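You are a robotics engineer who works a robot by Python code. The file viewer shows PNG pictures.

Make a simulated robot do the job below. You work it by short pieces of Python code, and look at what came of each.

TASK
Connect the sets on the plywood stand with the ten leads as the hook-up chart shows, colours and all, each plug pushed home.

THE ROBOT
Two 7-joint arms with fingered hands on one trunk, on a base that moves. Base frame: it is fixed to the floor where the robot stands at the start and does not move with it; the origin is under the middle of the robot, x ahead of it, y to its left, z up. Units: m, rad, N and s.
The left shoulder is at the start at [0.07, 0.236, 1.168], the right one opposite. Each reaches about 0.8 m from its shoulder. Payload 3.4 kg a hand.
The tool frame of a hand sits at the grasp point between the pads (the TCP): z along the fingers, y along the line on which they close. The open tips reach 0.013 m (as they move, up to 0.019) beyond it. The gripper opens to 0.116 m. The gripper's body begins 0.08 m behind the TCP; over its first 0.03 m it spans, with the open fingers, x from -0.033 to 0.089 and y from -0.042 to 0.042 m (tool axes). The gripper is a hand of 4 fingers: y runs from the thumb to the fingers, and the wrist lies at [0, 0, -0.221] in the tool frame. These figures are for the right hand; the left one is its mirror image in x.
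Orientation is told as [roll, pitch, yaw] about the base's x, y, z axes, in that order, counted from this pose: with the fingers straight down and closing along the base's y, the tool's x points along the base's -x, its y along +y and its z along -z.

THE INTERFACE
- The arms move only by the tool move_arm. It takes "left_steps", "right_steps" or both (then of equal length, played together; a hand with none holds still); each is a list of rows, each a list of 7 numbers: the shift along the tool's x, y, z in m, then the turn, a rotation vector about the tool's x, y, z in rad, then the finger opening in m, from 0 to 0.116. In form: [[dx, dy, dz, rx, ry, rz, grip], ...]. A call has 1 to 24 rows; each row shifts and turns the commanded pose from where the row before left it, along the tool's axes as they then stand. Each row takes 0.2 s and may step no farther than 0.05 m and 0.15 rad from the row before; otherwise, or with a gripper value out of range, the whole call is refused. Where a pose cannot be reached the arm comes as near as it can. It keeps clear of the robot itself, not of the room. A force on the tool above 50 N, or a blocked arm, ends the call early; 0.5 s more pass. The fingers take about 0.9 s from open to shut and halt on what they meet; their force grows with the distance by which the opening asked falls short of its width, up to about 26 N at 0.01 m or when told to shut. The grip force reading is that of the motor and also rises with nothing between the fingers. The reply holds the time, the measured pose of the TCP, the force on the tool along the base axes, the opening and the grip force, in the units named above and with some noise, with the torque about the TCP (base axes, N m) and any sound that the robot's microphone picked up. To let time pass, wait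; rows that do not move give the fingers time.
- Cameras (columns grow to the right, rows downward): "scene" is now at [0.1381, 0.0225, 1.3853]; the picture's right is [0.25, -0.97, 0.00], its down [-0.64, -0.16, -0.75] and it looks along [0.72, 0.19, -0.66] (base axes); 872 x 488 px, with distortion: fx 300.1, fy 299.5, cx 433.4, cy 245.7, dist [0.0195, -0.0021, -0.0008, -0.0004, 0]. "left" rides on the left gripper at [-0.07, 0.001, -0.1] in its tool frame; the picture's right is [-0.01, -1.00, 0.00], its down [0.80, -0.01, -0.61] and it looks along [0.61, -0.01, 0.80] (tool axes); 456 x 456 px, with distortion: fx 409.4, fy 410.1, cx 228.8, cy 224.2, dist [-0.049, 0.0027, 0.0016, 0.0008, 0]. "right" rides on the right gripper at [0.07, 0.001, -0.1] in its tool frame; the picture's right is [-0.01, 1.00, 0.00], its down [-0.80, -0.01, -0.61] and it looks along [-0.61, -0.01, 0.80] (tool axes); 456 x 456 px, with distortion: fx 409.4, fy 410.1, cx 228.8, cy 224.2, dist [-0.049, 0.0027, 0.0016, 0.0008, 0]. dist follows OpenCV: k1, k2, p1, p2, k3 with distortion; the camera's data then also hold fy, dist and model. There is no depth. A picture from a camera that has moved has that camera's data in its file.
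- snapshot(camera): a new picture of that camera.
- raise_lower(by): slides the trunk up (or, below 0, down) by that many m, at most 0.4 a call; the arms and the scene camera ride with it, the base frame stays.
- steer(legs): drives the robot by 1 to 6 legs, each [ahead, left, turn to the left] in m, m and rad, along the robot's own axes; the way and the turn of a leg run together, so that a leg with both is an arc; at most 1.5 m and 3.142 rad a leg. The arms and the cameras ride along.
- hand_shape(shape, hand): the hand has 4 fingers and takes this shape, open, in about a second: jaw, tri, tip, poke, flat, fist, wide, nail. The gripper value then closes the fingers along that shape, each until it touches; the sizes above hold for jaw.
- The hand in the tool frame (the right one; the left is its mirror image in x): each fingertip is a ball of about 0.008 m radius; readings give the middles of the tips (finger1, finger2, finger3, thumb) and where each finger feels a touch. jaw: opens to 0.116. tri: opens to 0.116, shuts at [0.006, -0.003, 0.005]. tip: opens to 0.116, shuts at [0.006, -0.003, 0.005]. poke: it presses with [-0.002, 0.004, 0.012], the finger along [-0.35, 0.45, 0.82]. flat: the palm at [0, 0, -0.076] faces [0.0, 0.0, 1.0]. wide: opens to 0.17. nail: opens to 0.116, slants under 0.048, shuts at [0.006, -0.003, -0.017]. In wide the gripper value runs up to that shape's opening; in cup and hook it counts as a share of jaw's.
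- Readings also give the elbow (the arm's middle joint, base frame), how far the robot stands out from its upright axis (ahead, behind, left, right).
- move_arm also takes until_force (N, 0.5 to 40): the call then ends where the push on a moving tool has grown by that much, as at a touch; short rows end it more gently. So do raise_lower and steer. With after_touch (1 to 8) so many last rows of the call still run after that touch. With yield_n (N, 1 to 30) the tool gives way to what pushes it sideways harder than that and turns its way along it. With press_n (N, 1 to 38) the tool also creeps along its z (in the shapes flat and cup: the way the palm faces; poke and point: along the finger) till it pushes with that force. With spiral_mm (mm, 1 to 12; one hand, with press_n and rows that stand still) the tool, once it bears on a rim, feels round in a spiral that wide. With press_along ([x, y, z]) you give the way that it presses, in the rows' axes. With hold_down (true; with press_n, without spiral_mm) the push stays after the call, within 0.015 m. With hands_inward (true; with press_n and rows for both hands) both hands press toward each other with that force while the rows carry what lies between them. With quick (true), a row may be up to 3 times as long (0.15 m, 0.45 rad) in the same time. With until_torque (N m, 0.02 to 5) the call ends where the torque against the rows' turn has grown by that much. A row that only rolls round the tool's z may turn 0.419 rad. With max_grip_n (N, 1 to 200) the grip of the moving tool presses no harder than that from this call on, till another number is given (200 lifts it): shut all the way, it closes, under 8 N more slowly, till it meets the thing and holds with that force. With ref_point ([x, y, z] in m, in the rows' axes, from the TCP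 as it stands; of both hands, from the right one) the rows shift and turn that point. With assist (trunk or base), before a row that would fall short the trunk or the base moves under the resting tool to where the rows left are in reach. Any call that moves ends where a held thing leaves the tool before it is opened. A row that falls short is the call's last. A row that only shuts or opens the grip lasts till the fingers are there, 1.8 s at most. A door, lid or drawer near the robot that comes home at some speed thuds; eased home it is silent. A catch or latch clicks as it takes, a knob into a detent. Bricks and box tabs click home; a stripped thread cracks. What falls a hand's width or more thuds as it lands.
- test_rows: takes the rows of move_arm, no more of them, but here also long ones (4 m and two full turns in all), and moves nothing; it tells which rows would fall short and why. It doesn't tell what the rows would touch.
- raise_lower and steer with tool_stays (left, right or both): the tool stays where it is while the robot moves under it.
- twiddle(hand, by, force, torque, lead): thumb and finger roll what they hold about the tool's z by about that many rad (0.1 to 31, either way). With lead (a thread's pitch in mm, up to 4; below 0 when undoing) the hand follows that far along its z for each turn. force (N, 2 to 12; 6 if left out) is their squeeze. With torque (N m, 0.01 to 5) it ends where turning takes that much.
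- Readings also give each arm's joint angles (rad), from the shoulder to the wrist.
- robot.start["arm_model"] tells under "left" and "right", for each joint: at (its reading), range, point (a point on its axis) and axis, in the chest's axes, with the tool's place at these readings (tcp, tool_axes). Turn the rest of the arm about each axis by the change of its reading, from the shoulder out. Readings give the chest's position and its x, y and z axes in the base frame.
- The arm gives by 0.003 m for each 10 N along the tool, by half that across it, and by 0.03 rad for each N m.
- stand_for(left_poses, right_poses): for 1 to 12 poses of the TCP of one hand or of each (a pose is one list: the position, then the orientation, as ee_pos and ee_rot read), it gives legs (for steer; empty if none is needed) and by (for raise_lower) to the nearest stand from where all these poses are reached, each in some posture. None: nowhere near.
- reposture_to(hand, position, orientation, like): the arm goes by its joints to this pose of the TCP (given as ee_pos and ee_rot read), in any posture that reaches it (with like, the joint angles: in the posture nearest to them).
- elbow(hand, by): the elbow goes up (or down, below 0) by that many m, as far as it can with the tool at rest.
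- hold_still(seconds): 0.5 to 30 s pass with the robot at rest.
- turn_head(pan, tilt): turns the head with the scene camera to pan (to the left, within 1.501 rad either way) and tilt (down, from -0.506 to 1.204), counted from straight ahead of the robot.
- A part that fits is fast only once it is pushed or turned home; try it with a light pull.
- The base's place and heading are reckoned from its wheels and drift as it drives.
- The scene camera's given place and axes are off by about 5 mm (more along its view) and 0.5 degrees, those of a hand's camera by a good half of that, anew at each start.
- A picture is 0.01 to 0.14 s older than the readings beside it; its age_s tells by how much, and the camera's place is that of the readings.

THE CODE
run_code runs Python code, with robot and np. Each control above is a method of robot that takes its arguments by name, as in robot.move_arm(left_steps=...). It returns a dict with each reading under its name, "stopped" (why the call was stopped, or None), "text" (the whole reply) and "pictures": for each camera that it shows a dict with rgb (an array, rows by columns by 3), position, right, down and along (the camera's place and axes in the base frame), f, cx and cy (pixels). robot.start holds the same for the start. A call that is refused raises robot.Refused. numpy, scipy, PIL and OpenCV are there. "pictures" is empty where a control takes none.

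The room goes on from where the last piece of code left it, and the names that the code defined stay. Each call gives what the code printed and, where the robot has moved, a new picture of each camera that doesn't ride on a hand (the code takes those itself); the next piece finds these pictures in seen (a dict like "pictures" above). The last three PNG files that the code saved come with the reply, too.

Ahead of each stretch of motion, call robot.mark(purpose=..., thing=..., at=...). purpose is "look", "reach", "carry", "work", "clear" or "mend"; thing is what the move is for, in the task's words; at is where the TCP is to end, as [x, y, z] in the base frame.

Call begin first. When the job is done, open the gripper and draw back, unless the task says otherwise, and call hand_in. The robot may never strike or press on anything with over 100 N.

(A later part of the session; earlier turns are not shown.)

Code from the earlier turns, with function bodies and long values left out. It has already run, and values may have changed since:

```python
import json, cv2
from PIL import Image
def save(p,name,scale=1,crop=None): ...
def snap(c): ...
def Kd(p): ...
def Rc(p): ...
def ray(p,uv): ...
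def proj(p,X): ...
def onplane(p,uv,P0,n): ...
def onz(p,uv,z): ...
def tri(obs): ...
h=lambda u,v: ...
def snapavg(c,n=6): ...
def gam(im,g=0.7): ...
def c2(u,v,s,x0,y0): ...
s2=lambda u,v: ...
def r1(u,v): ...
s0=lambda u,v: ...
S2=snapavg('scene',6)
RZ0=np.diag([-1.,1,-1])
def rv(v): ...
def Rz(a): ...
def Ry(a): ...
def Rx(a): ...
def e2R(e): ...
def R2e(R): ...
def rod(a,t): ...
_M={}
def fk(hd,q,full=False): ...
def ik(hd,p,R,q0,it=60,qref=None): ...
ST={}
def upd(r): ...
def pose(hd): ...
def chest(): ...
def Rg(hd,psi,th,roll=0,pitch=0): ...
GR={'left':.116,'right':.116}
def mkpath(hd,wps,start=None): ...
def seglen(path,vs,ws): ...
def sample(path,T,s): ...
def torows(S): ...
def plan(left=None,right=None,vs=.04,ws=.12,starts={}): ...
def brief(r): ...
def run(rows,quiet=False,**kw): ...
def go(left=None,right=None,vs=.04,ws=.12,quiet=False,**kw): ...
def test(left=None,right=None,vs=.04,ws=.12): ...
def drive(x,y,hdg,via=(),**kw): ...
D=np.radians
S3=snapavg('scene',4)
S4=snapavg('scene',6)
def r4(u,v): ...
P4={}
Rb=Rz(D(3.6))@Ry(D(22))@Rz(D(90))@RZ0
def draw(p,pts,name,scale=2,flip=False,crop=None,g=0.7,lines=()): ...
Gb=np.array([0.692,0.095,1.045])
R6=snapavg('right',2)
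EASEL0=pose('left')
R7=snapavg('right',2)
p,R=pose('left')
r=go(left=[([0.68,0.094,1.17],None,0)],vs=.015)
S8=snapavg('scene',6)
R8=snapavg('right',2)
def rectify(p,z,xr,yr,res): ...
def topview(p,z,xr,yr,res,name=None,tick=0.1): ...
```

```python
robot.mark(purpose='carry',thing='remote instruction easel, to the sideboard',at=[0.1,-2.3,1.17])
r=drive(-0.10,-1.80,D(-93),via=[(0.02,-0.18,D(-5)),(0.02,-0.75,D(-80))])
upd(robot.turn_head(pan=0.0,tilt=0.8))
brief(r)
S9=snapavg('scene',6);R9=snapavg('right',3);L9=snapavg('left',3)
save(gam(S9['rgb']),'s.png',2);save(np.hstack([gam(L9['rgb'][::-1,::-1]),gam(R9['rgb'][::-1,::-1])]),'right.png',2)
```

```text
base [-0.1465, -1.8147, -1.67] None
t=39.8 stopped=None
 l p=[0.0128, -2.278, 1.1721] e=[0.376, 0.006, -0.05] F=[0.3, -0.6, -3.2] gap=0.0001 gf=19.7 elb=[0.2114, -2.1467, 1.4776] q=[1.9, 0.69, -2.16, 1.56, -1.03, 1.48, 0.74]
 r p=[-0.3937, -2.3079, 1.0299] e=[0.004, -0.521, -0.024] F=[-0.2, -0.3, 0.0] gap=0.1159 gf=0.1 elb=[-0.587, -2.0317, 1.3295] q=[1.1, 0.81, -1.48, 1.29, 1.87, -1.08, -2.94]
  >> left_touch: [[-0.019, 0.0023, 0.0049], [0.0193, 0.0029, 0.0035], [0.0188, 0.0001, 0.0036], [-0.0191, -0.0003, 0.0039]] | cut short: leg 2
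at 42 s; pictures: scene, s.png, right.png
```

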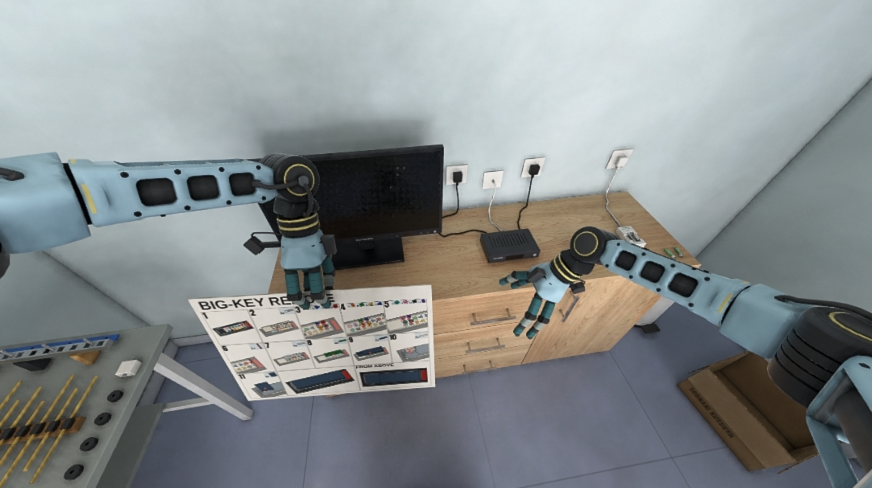

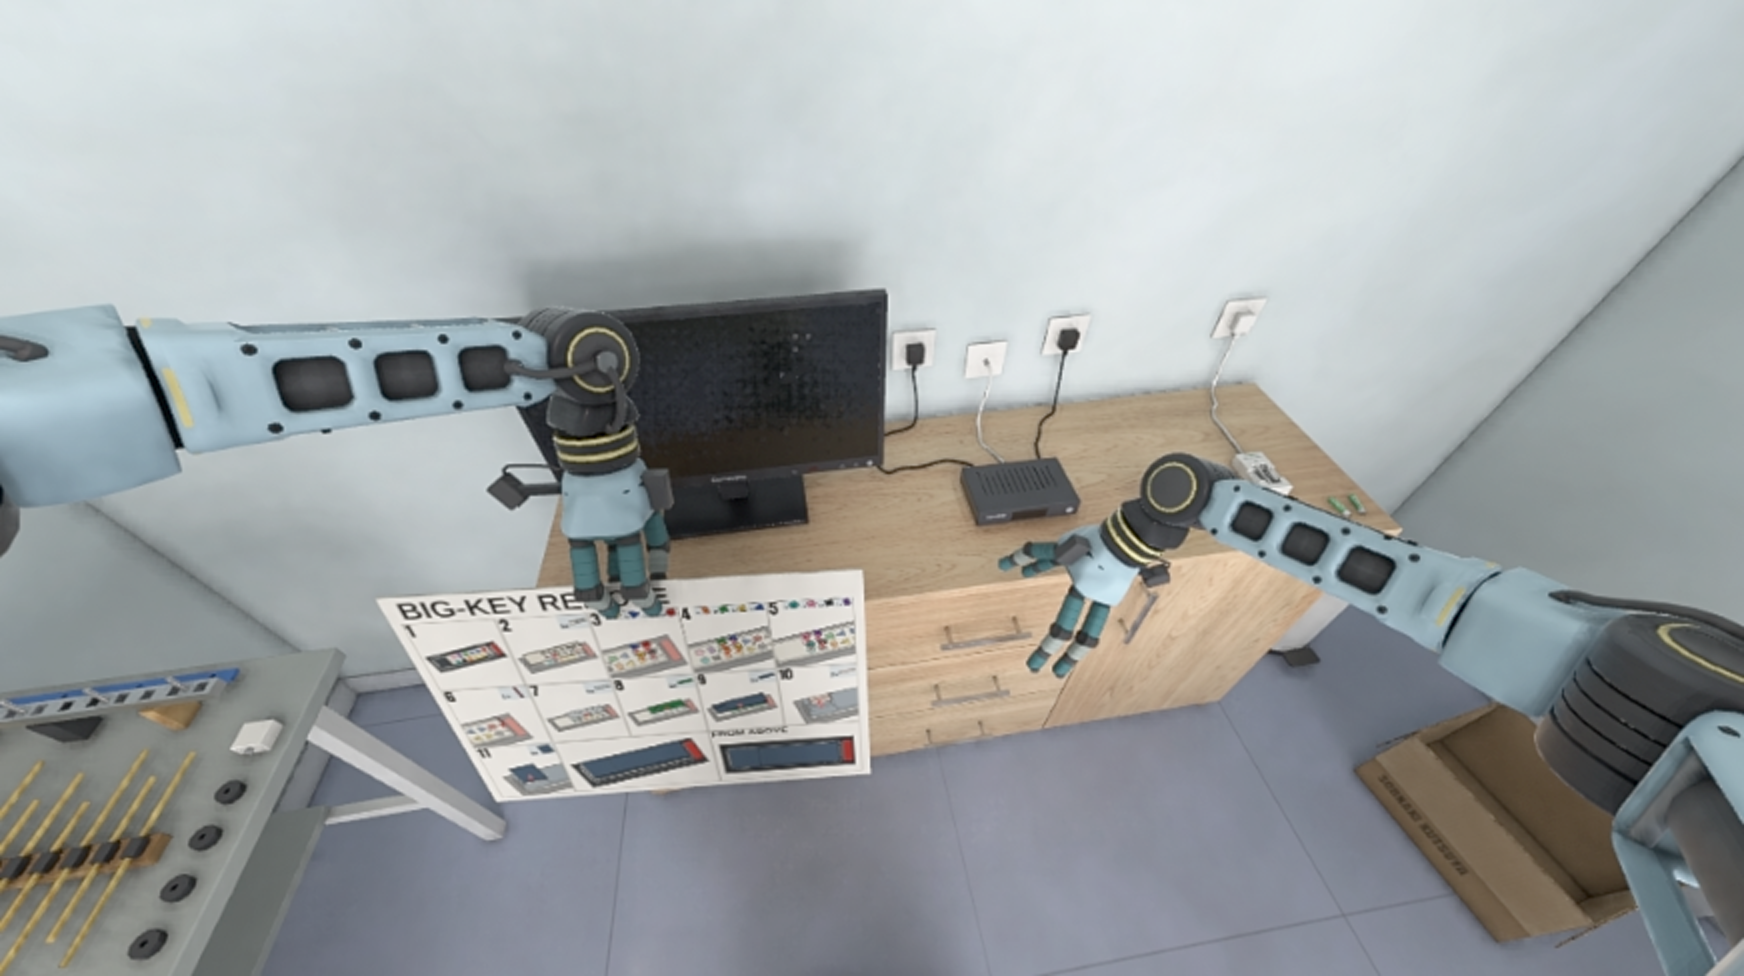

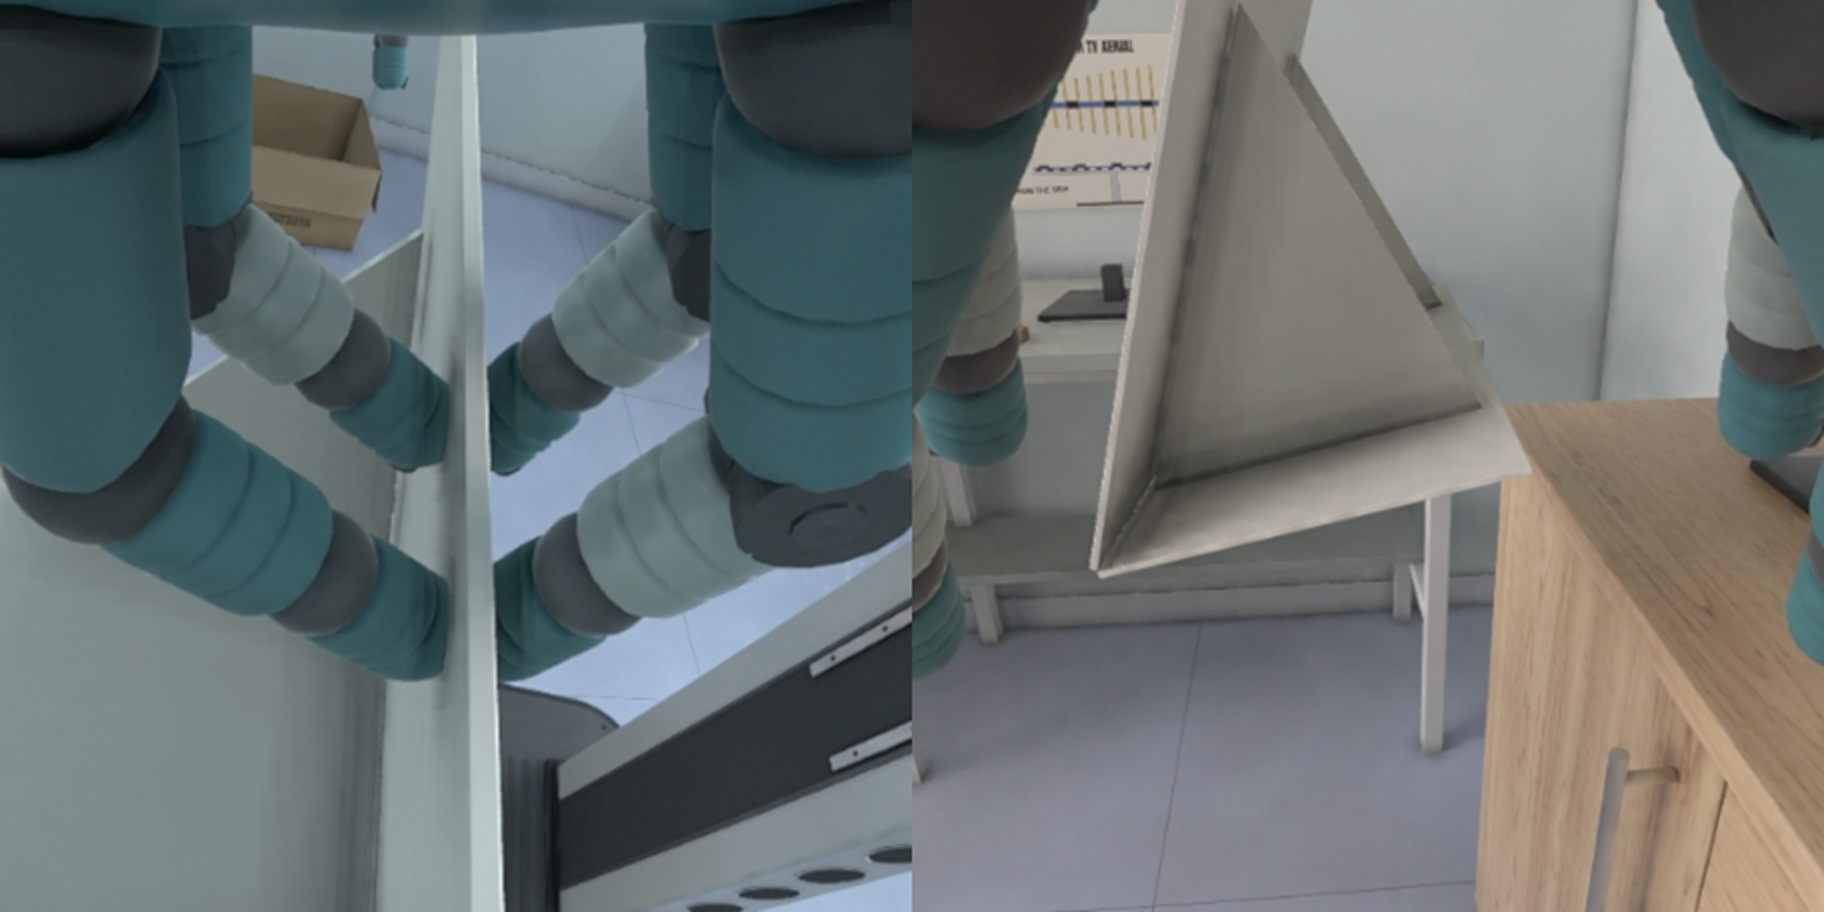

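```python
def f2(u,v):
    a=c2(u-912,v,2,0,0); return (455-a[0],455-a[1])
print(tri([(S9,h(1256,384)),(S8,h(1611,358))]),tri([(S9,h(1402,529)),(S8,h(1697,418))]),tri([(S9,h(808,524)),(S8,h(1263,342))]))
# front edge seen by both cameras: intersect the two planes through it
def edgeplane(p,a,b):
    o,v=ray(p,a);_,w=ray(p,b);n=np.cross(v,w);return o,n/np.linalg.norm(n)
o,n=edgeplane(S9,h(870,600),h(1200,556))
for uv in[f2(1505,405),f2(1660,660),f2(1820,880)]: print(onplane(R9,uv,o,n))
print(R9['position'],onplane(R9,f2(1751,462),[0,0,.82],[0,0,1]))
_=topview(S9,.82,(-1.2,.5),(-3.1,-2.2),.0015,'top.png',.1)
```

```text
(array([-1.1138, -2.943 ,  0.8404]), [array([-2.4,  1. ]), array([ 2.2, -0.6])]) (array([-1.1465, -2.5342,  0.8267]), [array([-2.9,  0.9]), array([ 2.4, -0.6])]) (array([-0.1154, -2.6727,  0.8207]), [array([-5.2, -1.5]), array([2.7, 1.3])])
[ 0.2799 -2.4695  0.8158]
[ 0.5165 -2.7856  0.3185]
[-0.0955 -2.6483  0.5742]
[-0.5042 -2.3057  1.0827] [ 0.1108 -2.6454  0.82  ]
at 42 s; pictures: top.png
```

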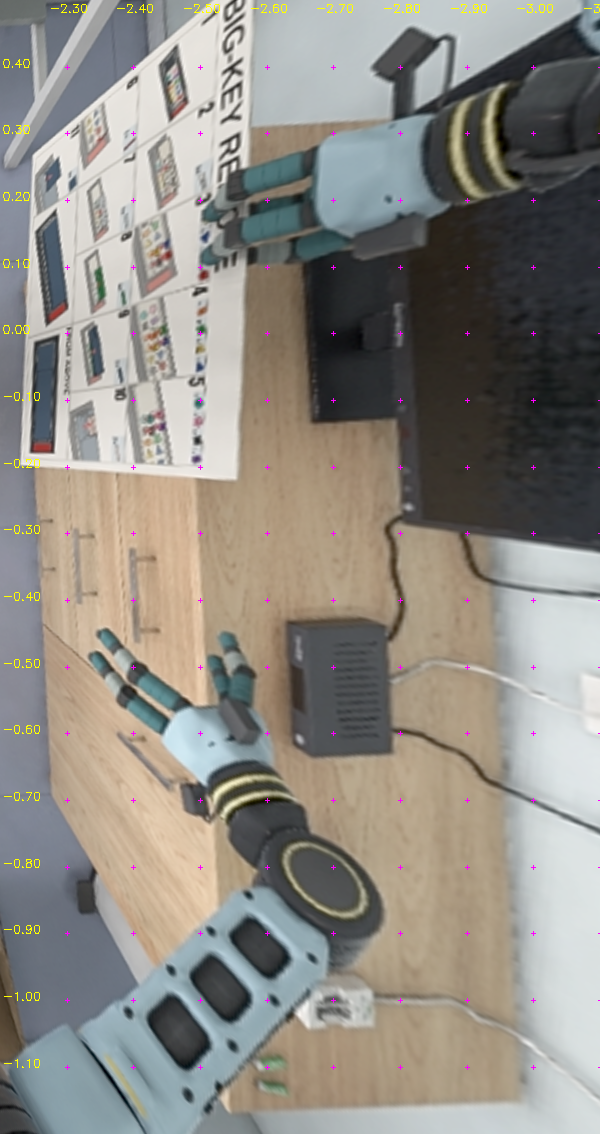

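```python
r=drive(-0.135,-2.03,D(-91.3))
p,R=pose('left');print(p,R2e(R))
Rn=Rz(D(-87.7))@Ry(D(14))@Rz(D(90))@RZ0
robot.mark(purpose='carry',thing='remote instruction easel, onto the sideboard',at=[p[0],-2.57,1.053])
r=go(left=[([p[0],-2.518,1.105],Rn,0)],vs=.015)
S10=snapavg('scene',3);R10=snapavg('right',3)
E=[[x,-2.487+0.04*(x-0.05),.82] for x in np.arange(-.2,.31,.1)]
draw(R10,E,'right.png',2,flip=True);draw(S10,E,'s.png',3,crop=(100,100,600,450))
```

```text
base [-0.1381, -2.0351, -1.591] None
[ 0.062  -2.4783  1.172 ] [0.374 0.008 0.035]
t=45.9 stopped=None
 l p=[0.0618, -2.521, 1.1035] e=[0.244, -0.002, 0.037] F=[-0.4, 0.8, -3.2] gap=0.0001 gf=20.1 elb=[0.2291, -2.3525, 1.4496] q=[1.76, 0.61, -2.18, 1.44, -1.15, 1.29, 0.72]
 r p=[-0.3423, -2.5469, 1.0315] e=[0.003, -0.524, 0.057] F=[0.2, 0.9, -0.5] gap=0.1159 gf=0.1 elb=[-0.5601, -2.2837, 1.3306] q=[1.1, 0.82, -1.48, 1.29, 1.87, -1.08, -2.94]
  >> left_touch: [[-0.0191, 0.0022, 0.0046], [0.0191, 0.0021, 0.0039], [0.0189, -0.0008, 0.004], [-0.0189, 0.0, 0.0045]] | left joints allow a turn about the tool's z of: [3.665, -2.443]
at 46 s; pictures: scene, right.png, s.png
```

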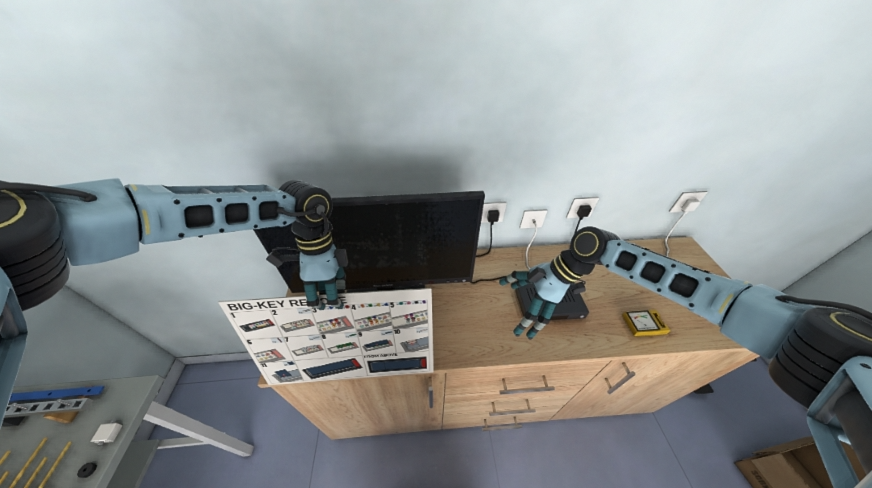

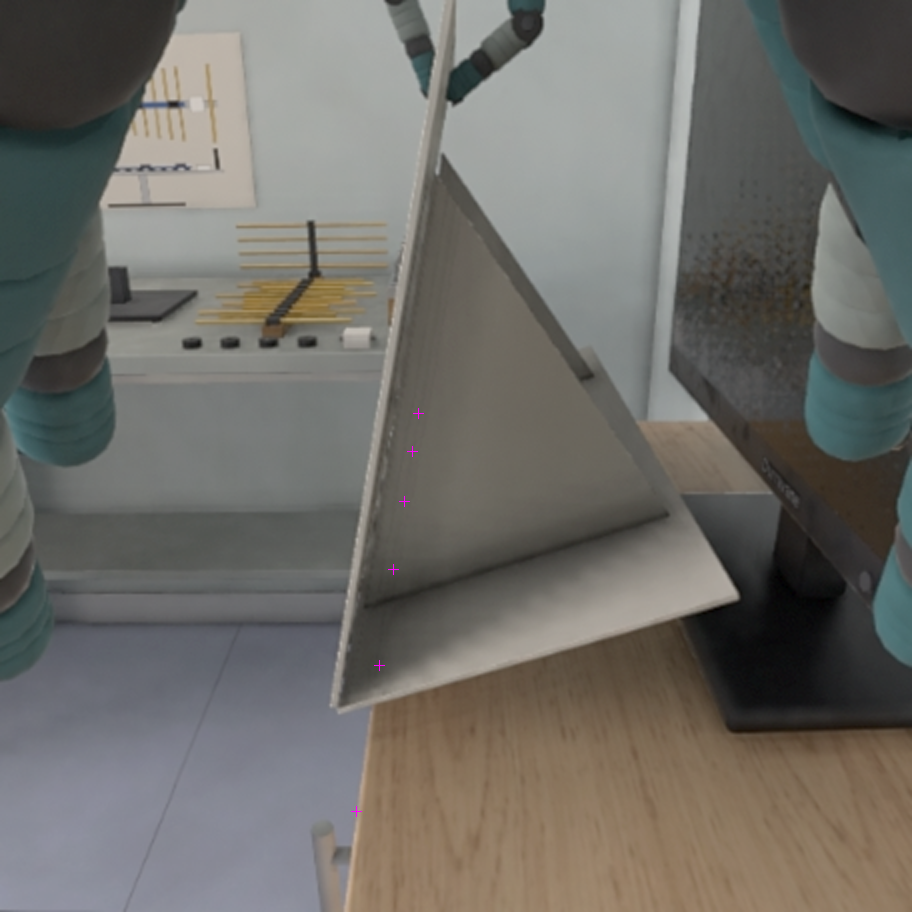

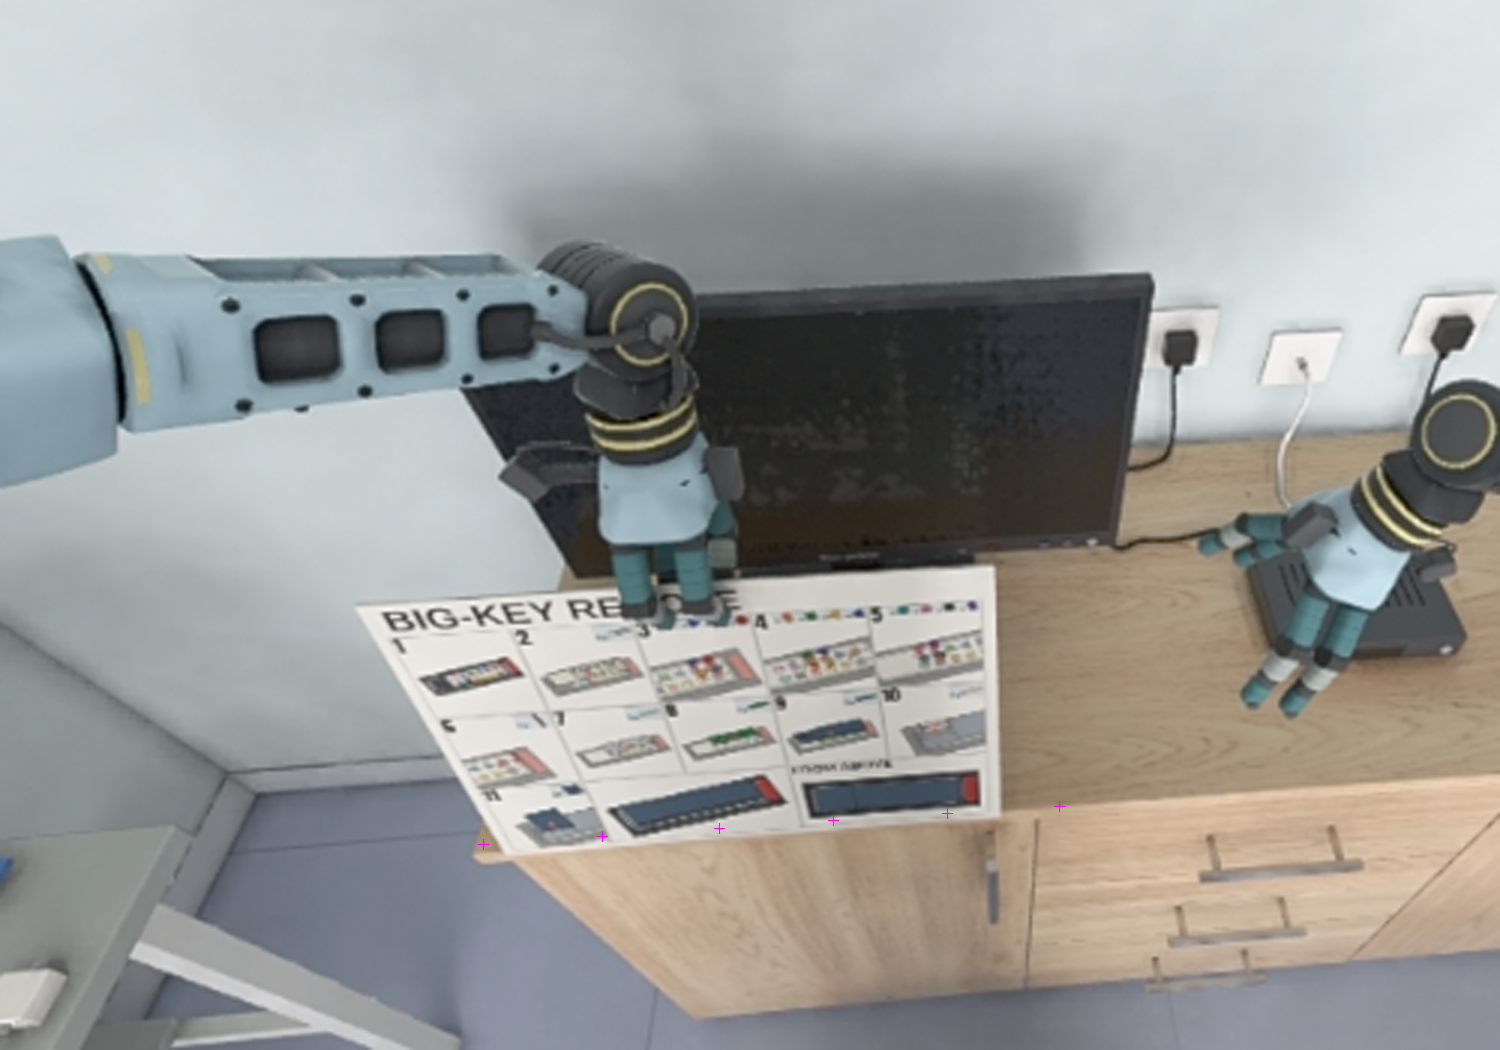

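```python
def fl(u,v,s=2,x0=0,y0=0,crop=None):
    a=c2(u,v,s,0,0)
    if crop: return (crop[2]-1-a[0],crop[3]-1-a[1])
    return (455-a[0],455-a[1])
s3=lambda u,v:c2(u,v,3,100,100)
Xf,e=tri([(R10,fl(336,711)),(S10,s3(1000,816))]);print(Xf,e)
n=Rz(D(-87.7))@[0,1,0]
Xr=onplane(R10,fl(738,599),Xf,n);print(Xr,np.linalg.norm(Xr-Xf))
o,nn=edgeplane(S10,s3(1010,810),s3(1490,778))
for uv in [fl(373,712),fl(346,905)]: print(onplane(R10,uv,o,nn),onz(R10,uv,.82))
print(onz(R10,fl(727,730),.82),onz(R10,fl(683,620),.82))
print(pose('left')[0],EASEL0[0])
```

```text
[-0.1485 -2.4824  0.8309] [array([-2.5,  1.5]), array([0.5, 1. ])]
[-0.1414 -2.6596  0.8895] 0.18678597768755265
[-0.1332 -2.4946  0.8163] [-0.1376 -2.4954  0.82  ]
[-0.2416 -2.4997  0.8161] [-0.2447 -2.5005  0.82  ]
[-0.1446 -2.6628  0.82  ] [-0.0526 -2.6609  0.82  ]
[ 0.0618 -2.521   1.1035] [0.6921 0.0939 1.0464]
at 46 s; pictures: none, as the robot has not moved
```

```python
r=go(left=[([0.062,-2.499,1.092],None,0),([0.062,-2.499,1.071],None,0)],vs=.005,until_force=4)
p,R=pose('left')
nb=Rz(D(-87.7))@[1,0,0];rad=.254;a0=D(2.5);piv=p-nb*rad*np.sin(a0)-np.array([0,0,rad*np.cos(a0)])
wp=[(piv+nb*rad*np.sin(a)+np.array([0,0,rad*np.cos(a)]),Rz(D(-87.7))@Ry(D(14+3*k/3))@Rz(D(90))@RZ0,0) for k,a in enumerate(D([8,13,18,22]))]
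r=go(left=wp,vs=.008,until_force=8)
R11=snapavg('right',3);draw(R11,E,'right.png',2,flip=True)
```

```text
t=48.7 stopped=None
 l p=[0.0618, -2.5003, 1.0721] e=[0.244, -0.002, 0.037] F=[0.0, 0.4, -1.9] gap=0.0001 gf=20.2 elb=[0.2386, -2.3434, 1.4344] q=[1.68, 0.65, -2.15, 1.51, -1.24, 1.23, 0.78]
 r p=[-0.3422, -2.547, 1.0315] e=[0.003, -0.524, 0.057] F=[0.5, -0.6, 0.3] gap=0.1159 gf=0.0 elb=[-0.5559, -2.2841, 1.3323] q=[1.1, 0.81, -1.48, 1.28, 1.87, -1.08, -2.95]
  >> left_touch: [[-0.0193, 0.0021, 0.0047], [0.0172, 0.0019, 0.0041], [0.0179, -0.0007, 0.0036], [-0.0179, 0.0004, 0.004]] | left joints allow a turn about the tool's z of: [3.665, -2.269]
t=52.8 stopped=None
 l p=[0.0662, -2.584, 1.0535] e=[0.299, 0.001, 0.043] F=[0.5, 0.0, 0.1] gap=0.0001 gf=20.0 elb=[0.1558, -2.3771, 1.3815] q=[1.47, 0.33, -2.06, 0.77, -1.12, 1.42, 0.41]
 r p=[-0.3426, -2.5469, 1.0315] e=[0.002, -0.524, 0.058] F=[-0.5, 0.5, -0.1] gap=0.1159 gf=0.2 elb=[-0.5559, -2.2841, 1.3323] q=[1.1, 0.81, -1.48, 1.28, 1.87, -1.08, -2.95]
  >> left_touch: [[-0.0195, 0.002, 0.0038], [0.0197, 0.0018, 0.005], [0.0198, -0.0015, 0.0028], [-0.0191, -0.0006, 0.0025]] | left joints allow a turn about the tool's z of: [3.316, -2.618]
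at 53 s; pictures: scene, right.png
```

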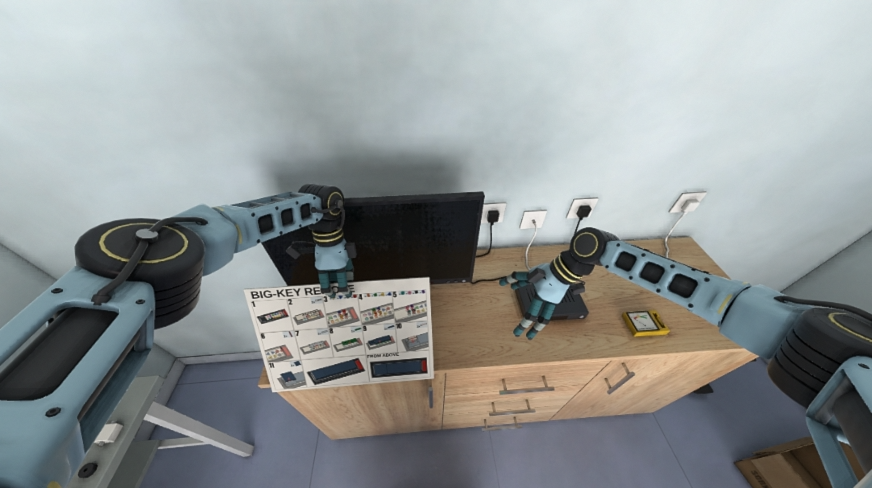

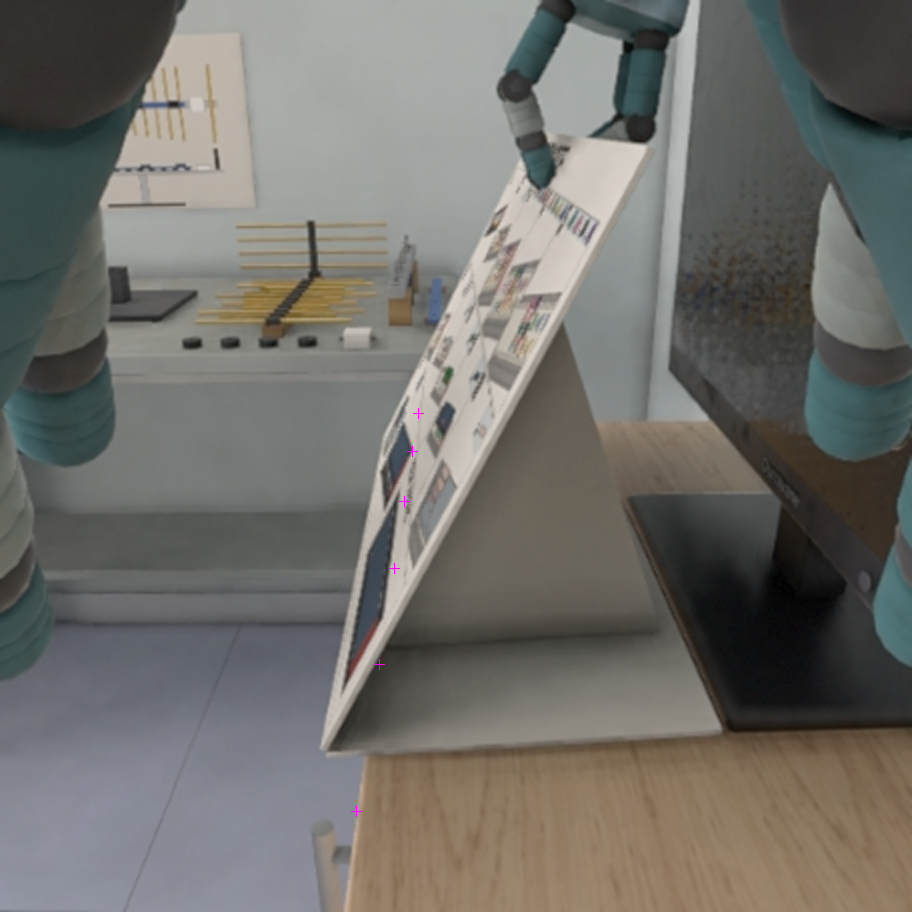

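```python
PARK=(pose('left'),list(ST['robot x, y, heading']))
p,R=pose('left')
robot.mark(purpose='clear',thing='remote instruction easel',at=(p-R[:,2]*.08).tolist())
r=run({'left':[[0,0,0,0,0,0,.02],[0,0,0,0,0,0,.04]]},quiet=True)
R12=snapavg('right',3);S12=snapavg('scene',3);draw(R12,[],'right.png',1.5,flip=True)
r=go(left=[(p-R[:,2]*.06,None,.045)],vs=.02)
L12=snapavg('left',3);PARKPIC=(S12,R12,L12)
for n,uv in [('GF1',h(1488,804)),('GF2',h(1482,831)),('R1',h(1503,888)),('R2',h(1540,931))]: print(n,onz(S4,uv,.817))
_=topview(S4,.815,(.45,1.1),(-1.15,-.3),.0007,'top.png',.1)
```

```text
t=56.6 stopped=None
 l p=[0.0679, -2.6003, 1.1126] e=[0.294, 0.0, 0.042] F=[0.0, 0.2, 0.8] gap=0.0447 gf=0.0 elb=[0.1556, -2.3782, 1.4087] q=[1.57, 0.33, -2.03, 0.74, -1.1, 1.53, 0.4]
 r p=[-0.3425, -2.5469, 1.0315] e=[0.004, -0.526, 0.06] F=[0.3, 0.0, 0.3] gap=0.1159 gf=0.0 elb=[-0.5559, -2.2841, 1.3323] q=[1.1, 0.81, -1.48, 1.28, 1.87, -1.08, -2.95]
  >> left joints allow a turn about the tool's z of: [3.316, -2.618]
GF1 [ 0.6639 -0.7794  0.817 ]
GF2 [ 0.6308 -0.7636  0.817 ]
R1 [ 0.5754 -0.7676  0.817 ]
R2 [ 0.5427 -0.7916  0.817 ]
at 57 s; pictures: scene, right.png, top.png
```

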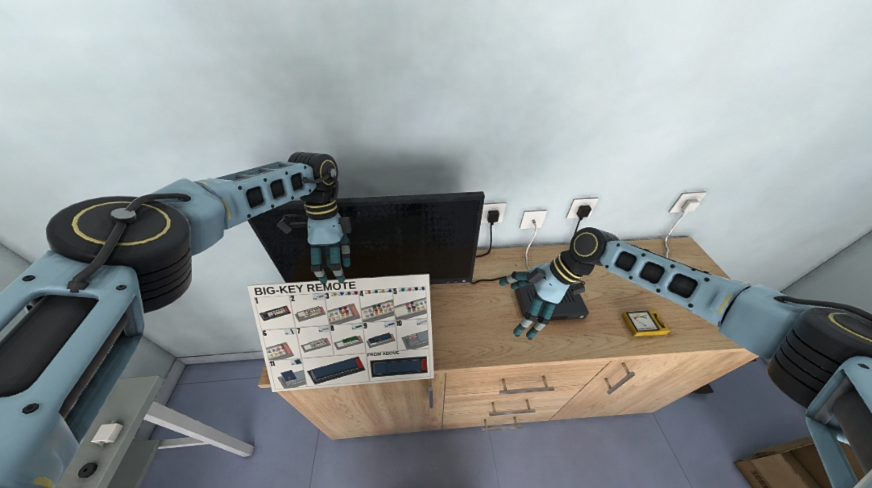

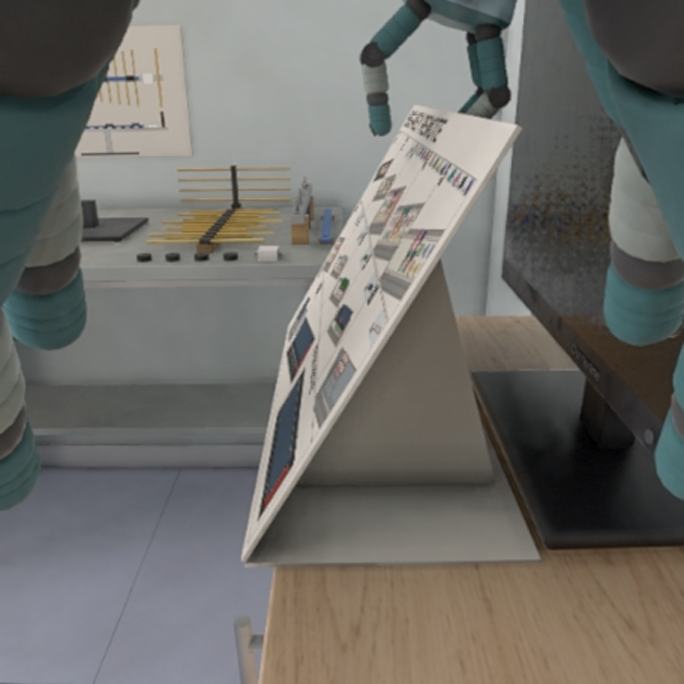

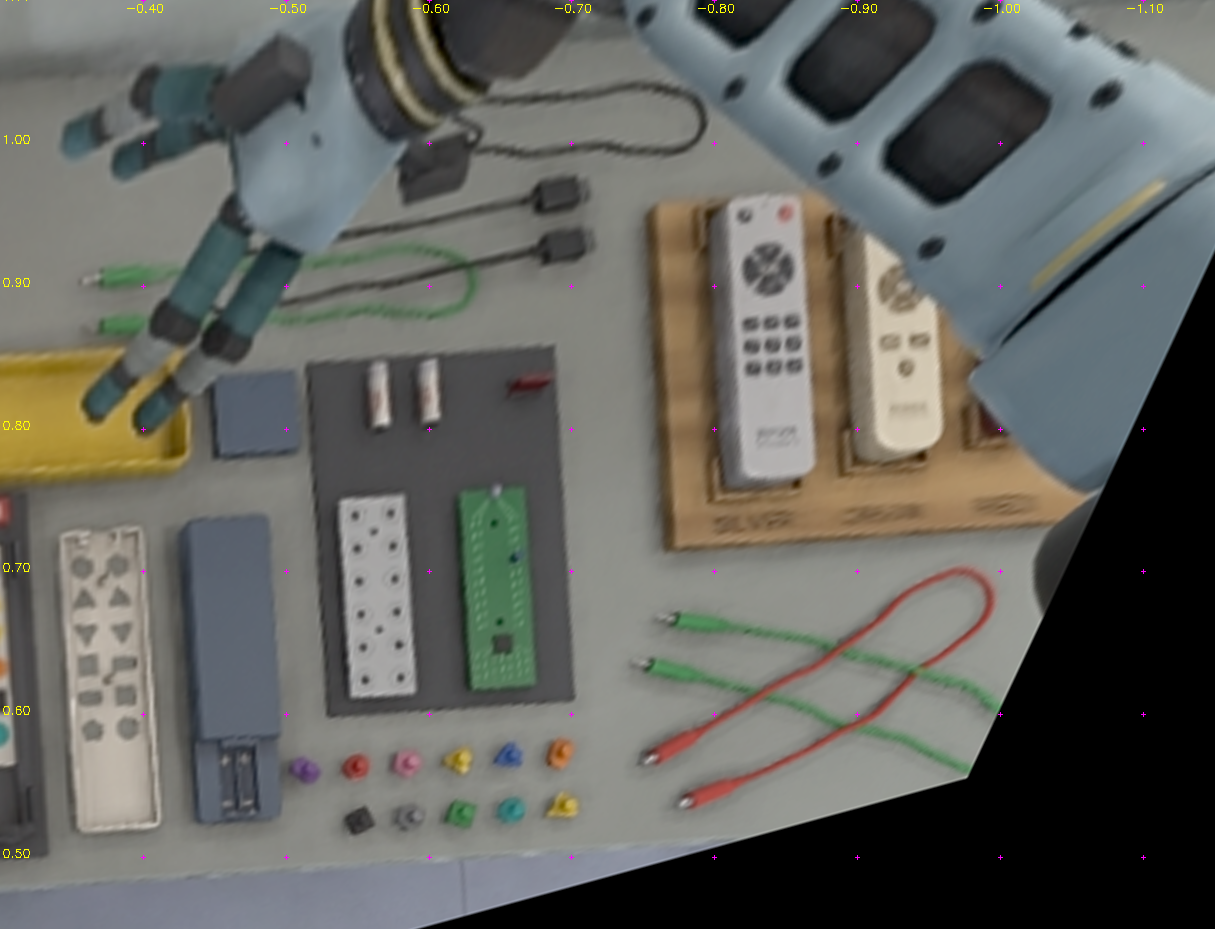

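```python
def sols(hd,p,R,base,zc,cfg,nsw=(0,20,40,60)):
    # IK family for a base pose; elbow swung out by given angles; cfg = sign of q6
    C=Rz(base[2]);c=np.array([base[0],base[1],zc]);pl=C.T@(np.array(p)-c);Rl=C.T@R;out=[]
    if np.linalg.norm(pl-Rl[:,2]*.221-_M[hd][1][1])>.572: return out
    for sw in nsw:
        best=None
        for q7 in(-1.5,1.5):
            q0=np.array([.9,.15+D(sw)*.5,-D(sw)*1.3,1.1,0,0,q7])
            q0[4:6]=((np.pi-.6 if sw<10 else 2.2),-.9) if cfg<0 else (-.6,.9)
            q,e=ik(hd,pl,Rl,q0,40)
            if e<1e-3 and np.sign(q[5])==cfg: best=q;break
        if best is not None:
            rg=_M[hd][5];m=np.minimum(best-rg[:,0],rg[:,1]-best)
            out.append((best,m.min(),int(m.argmin())+1,c+C@fk(hd,best,True)[2][3]))
    return out
def show(name,hd,p,R,base,zc,cfgs=(1,-1)):
    for cfg in cfgs:
        s=sols(hd,p,R,base,zc,cfg,(10,45))
        print(name,hd[0],'cfg',cfg,' | '.join('q%s m%.2f(%d) e%s'%(np.round(q,1).tolist(),m,j,np.round(e,2).tolist()) for q,m,j,e in s))
T40=D(40);YAW=D(3.6)
for base,zc in [((.27,0.02,D(10)),1.30)]:
    show('Ypick','left',[.715,.43,.82],Rg('left',D(12),T40),base,zc)
    show('dpV','left',[.825,.485,.843],Rg('left',YAW,T40,D(20)),base,zc)
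    show('cvV','left',[.825,.495,.943],Rg('left',YAW,T40,D(20)),base,zc)
for base,zc in [((.33,0.0,D(30)),1.30)]:
    show('dpR','left',[.825,.392,.843],Rg('left',YAW,T40),base,zc)
    show('cvR','right',[.825,.40,.943],Rg('right',YAW,T40,D(25)),base,zc,(-1,))
    show('cvOUT','left',[.83,.305,.943],Rg('left',YAW,T40),base,zc)
for base,zc in [((.28,0.05,D(10)),1.30)]:
    show('hubA','right',[.835,.242,.943],Rg('right',YAW,T40),base,zc,(-1,))
    show('dpRem','left',[.835,.242,.843],Rg('left',YAW,T40),base,zc)
    show('white','left',[.815,-.165,.82],Rg('left',D(-90),T40),base,zc)
    show('white','right',[.815,-.165,.82],Rg('right',D(-90),T40),base,zc,(-1,))
for base,zc in [((.12,-1.12,D(45)),1.25)]:
    for hd in('left','right'):
        show('red',hd,[.575,-.768,.82],Rg(hd,D(118),T40),base,zc)
print(Rg('left',YAW,T40,D(20))[:,2])
```

```text
Ypick l cfg 1 q[-0.1, 0.6, -0.3, 1.6, -2.9, 0.7, 2.0] m0.00(5) e[0.28, 0.41, 1.07] | q[-0.1, 0.6, -0.3, 1.6, -2.9, 0.7, 2.0] m0.00(5) e[0.28, 0.41, 1.07]
Ypick l cfg -1 q[0.1, 0.8, -0.6, 1.6, 0.3, -0.7, -0.8] m0.90(4) e[0.3, 0.46, 1.1] | q[0.6, 1.0, -1.3, 1.6, 0.2, -0.6, -0.2] m0.90(4) e[0.35, 0.5, 1.17]
dpV l cfg 1 q[0.7, 0.7, -1.1, 1.1, -2.9, 0.7, 2.2] m0.00(5) e[0.41, 0.45, 1.13] | q[1.0, 0.8, -1.6, 1.1, -2.8, 0.6, 2.5] m0.08(5) e[0.44, 0.46, 1.18]
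dpV l cfg -1 q[0.5, 0.7, -0.8, 1.1, 0.2, -0.7, -1.1] m1.05(2) e[0.4, 0.43, 1.11] | q[0.9, 0.8, -1.5, 1.1, 0.3, -0.6, -0.7] m1.03(3) e[0.44, 0.46, 1.17]
cvV l cfg 1 q[0.7, 0.9, -1.0, 1.5, -2.7, 0.9, 2.1] m0.18(5) e[0.39, 0.48, 1.17] | q[1.2, 1.0, -1.7, 1.5, -2.6, 0.7, 2.4] m0.29(5) e[0.42, 0.5, 1.24]
cvV l cfg -1 q[0.7, 0.9, -0.9, 1.5, 0.4, -0.9, -1.1] m1.06(4) e[0.39, 0.48, 1.16] | q[1.1, 1.0, -1.6, 1.5, 0.5, -0.8, -0.8] m0.99(3) e[0.42, 0.5, 1.22]
dpR l cfg 1 q[0.7, 0.4, -1.1, 1.1, -2.5, 0.6, 1.9] m0.36(5) e[0.39, 0.39, 1.11] | q[1.1, 0.4, -1.8, 1.1, -2.4, 0.4, 2.3] m0.50(5) e[0.43, 0.42, 1.17]
dpR l cfg -1 q[0.7, 0.3, -1.0, 1.1, 0.6, -0.7, -1.4] m0.72(2) e[0.39, 0.38, 1.1] | q[1.0, 0.4, -1.6, 1.1, 0.8, -0.5, -1.0] m0.82(2) e[0.42, 0.42, 1.16]
cvR r cfg -1 q[0.8, -0.4, -0.8, 0.7, -0.4, -1.0, 0.1] m0.00(2) e[0.6, 0.03, 1.14] | q[1.0, -0.3, -1.3, 0.7, 0.1, -1.0, 0.3] m0.12(2) e[0.64, 0.03, 1.17]
cvOUT l cfg 1 q[0.9, 0.4, -1.2, 1.5, -2.6, 1.0, 2.2] m0.24(5) e[0.41, 0.41, 1.14] | q[1.3, 0.4, -1.8, 1.5, -2.4, 0.7, 2.6] m0.36(7) e[0.44, 0.44, 1.23]
cvOUT l cfg -1 q[0.8, 0.4, -1.1, 1.5, 0.5, -1.0, -1.0] m0.77(2) e[0.4, 0.4, 1.12] | q[1.2, 0.4, -1.7, 1.5, 0.7, -0.8, -0.6] m0.84(2) e[0.43, 0.44, 1.2]
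hubA r cfg -1 q[0.9, -0.2, -1.3, 0.9, 0.1, -1.3, -0.3] m0.17(2) e[0.58, -0.05, 1.15] | q[1.2, -0.2, -1.7, 0.9, 0.6, -1.2, -0.0] m0.20(2) e[0.61, -0.05, 1.2]
dpRem l cfg 1 q[0.9, 0.4, -1.6, 1.3, -2.8, 0.8, 2.9] m0.01(5) e[0.49, 0.42, 1.14] | q[0.9, 0.4, -1.6, 1.3, -2.8, 0.8, 2.9] m0.02(5) e[0.49, 0.42, 1.14]
dpRem l cfg -1 q[0.5, 0.4, -1.0, 1.3, 0.1, -0.9, -0.7] m0.75(2) e[0.44, 0.39, 1.08] | q[0.9, 0.4, -1.5, 1.3, 0.3, -0.9, -0.3] m0.85(2) e[0.49, 0.42, 1.14]
white l cfg 1 
white l cfg -1 
white r cfg -1 q[0.6, 0.2, -0.7, 0.8, -0.1, -1.7, 0.6] m0.30(6) e[0.57, -0.17, 1.09] | q[0.9, 0.3, -1.5, 0.8, 0.7, -1.6, 0.9] m0.39(6) e[0.61, -0.19, 1.14]
red l cfg 1 
red l cfg -1 
red r cfg 1 q[1.4, 0.4, -2.2, 1.0, -0.3, 0.5, 0.1] m0.33(3) e[0.57, -1.12, 1.18] | q[1.3, 0.4, -2.0, 1.0, -0.6, 0.5, 0.2] m0.55(3) e[0.57, -1.13, 1.16]
red r cfg -1 q[0.7, 0.4, -0.8, 1.0, 1.3, -1.0, -2.7] m0.34(7) e[0.52, -1.16, 1.06] | q[0.9, 0.5, -1.2, 1.0, 1.7, -0.8, -2.6] m0.36(7) e[0.55, -1.16, 1.09]
[ 0.6251  0.3018 -0.7198]
at 57 s; pictures: none, as the robot has not moved
```

```python
p,R=pose('left')
robot.mark(purpose='clear',thing='remote instruction easel',at=[0.06,-2.50,1.19])
r=go(left=[(p+[0,0.01,.05],None,.045),([0.06,-2.50,1.19],None,.045)],vs=.035,quiet=True)
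robot.mark(purpose='reach',thing='yellow lead',at=[0.62,0.1,1.19])
r=drive(0.12,-0.14,0.0,via=[(-0.12,-1.68,D(-88)),(-0.02,-1.15,D(-20))])
brief(r)
upd(robot.turn_head(pan=0.45,tilt=0.85))
S13=snapavg('scene',6);R13=snapavg('right',3)
J0={k:v for k,v in P4.items() if k[:3] in('scr','sel','hub','tuO','tuR','dpR','cvR','cvP','cvO')}
draw(S13,list(J0.values())+[P4['tableFL']],'s.png',2)
```

```text
base [0.0889, -0.0745, 0.041] None
t=69.3 stopped=None
 l p=[0.5424, 0.1457, 1.1902] e=[0.295, -0.002, 1.677] F=[0.2, -0.1, 0.2] gap=0.0444 gf=0.1 elb=[0.3644, 0.3257, 1.4778] q=[1.9, 0.71, -2.07, 1.57, -1.1, 1.5, 0.79]
 r p=[0.6152, -0.2502, 1.0316] e=[0.004, -0.527, 1.69] F=[-0.4, -1.4, -0.1] gap=0.1159 gf=0.0 elb=[0.3665, -0.4812, 1.3306] q=[1.1, 0.82, -1.48, 1.29, 1.87, -1.08, -2.94]
  >> cut short: leg 2
at 71 s; pictures: scene, s.png
```

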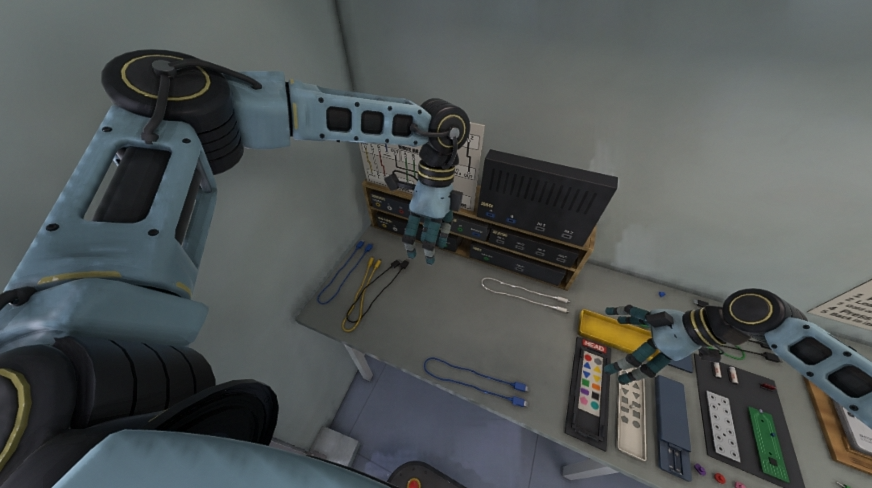

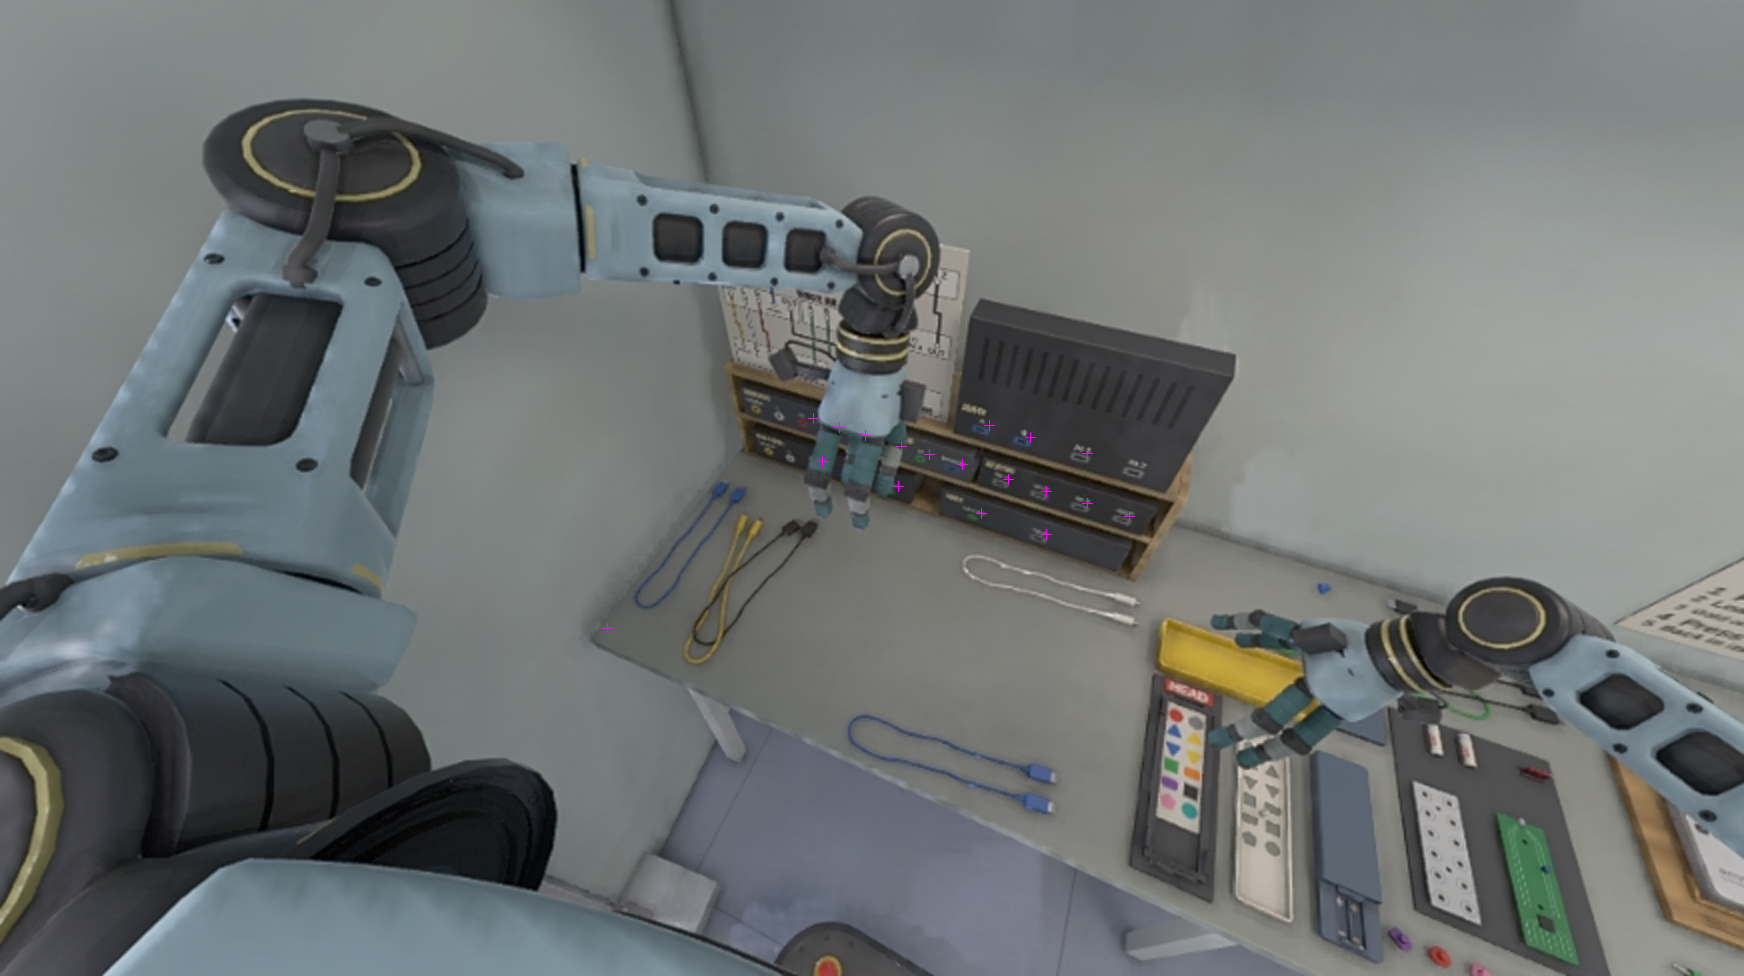

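```python
TH=D(40)
pt=np.array([0.50,0.26,1.10]);Rt=Rg('left',D(12),TH)
s=sols('left',pt,Rt,ST['robot x, y, heading'],ST['chest position'][2],-1,(30,));print(s)
robot.mark(purpose='reach',thing='yellow lead',at=[0.66,0.42,0.90])
r=upd(robot.reposture_to(hand='left',position=pt.tolist(),orientation=R2e(Rt).tolist(),like=s[0][0].tolist()));brief(r)
r=upd(robot.hand_shape(shape='tip',hand='left'));GR['left']=r['left_finger_gap'];print(r['left_fingertips'],r['left_finger_gap'])
r=drive(0.265,-0.07,0.0)
r=upd(robot.raise_lower(by=-0.11));brief(r)
S14=snapavg('scene',6);L14=snapavg('left',4);R14=snapavg('right',4)
draw(S14,[],'s.png',2);draw(L14,[],'left.png',2,flip=True);draw(R14,[],'right.png',2,flip=True)
```

```text
[(array([ 0.5963,  1.4986, -1.2021,  2.3698,  0.3223, -1.0095, -0.1032]), np.float64(0.14351973356541592), 4, array([0.1693, 0.4353, 1.3891]))]
t=74.2 stopped=None
 l p=[0.4994, 0.2603, 1.0999] e=[0.002, 0.7, -2.93] F=[-0.2, 0.3, -1.3] gap=0.0450 gf=0.1 elb=[0.1698, 0.434, 1.3975] q=[0.6, 1.54, -1.22, 2.4, 0.3, -1.0, -0.08]
 r p=[0.6141, -0.2508, 1.0309] e=[0.003, -0.525, 1.69] F=[-0.1, -0.6, -0.1] gap=0.1159 gf=0.1 elb=[0.3684, -0.4824, 1.325] q=[1.1, 0.81, -1.48, 1.28, 1.87, -1.08, -2.95]
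[[-0.0186, 0.0647, 0.0057], [0.0186, 0.0651, 0.0055], [0.0192, -0.0651, 0.005], [-0.0193, -0.0657, 0.0046]] 0.115
base [0.2695, -0.0717, 0.006] None
t=79.2 stopped=None
 l p=[0.6927, 0.2512, 0.9909] e=[0.002, 0.7, -2.965] F=[-0.8, -0.4, -0.3] gap=0.1156 gf=0.1 elb=[0.3674, 0.4372, 1.2886] q=[0.61, 1.54, -1.23, 2.4, 0.3, -1.0, -0.08]
 r p=[0.7891, -0.263, 0.9221] e=[0.003, -0.524, 1.657] F=[-0.4, -0.5, -1.0] gap=0.1159 gf=0.0 elb=[0.532, -0.4863, 1.2199] q=[1.1, 0.81, -1.48, 1.28, 1.87, -1.08, -2.95]
at 79 s; pictures: scene, s.png, left.png, right.png
```

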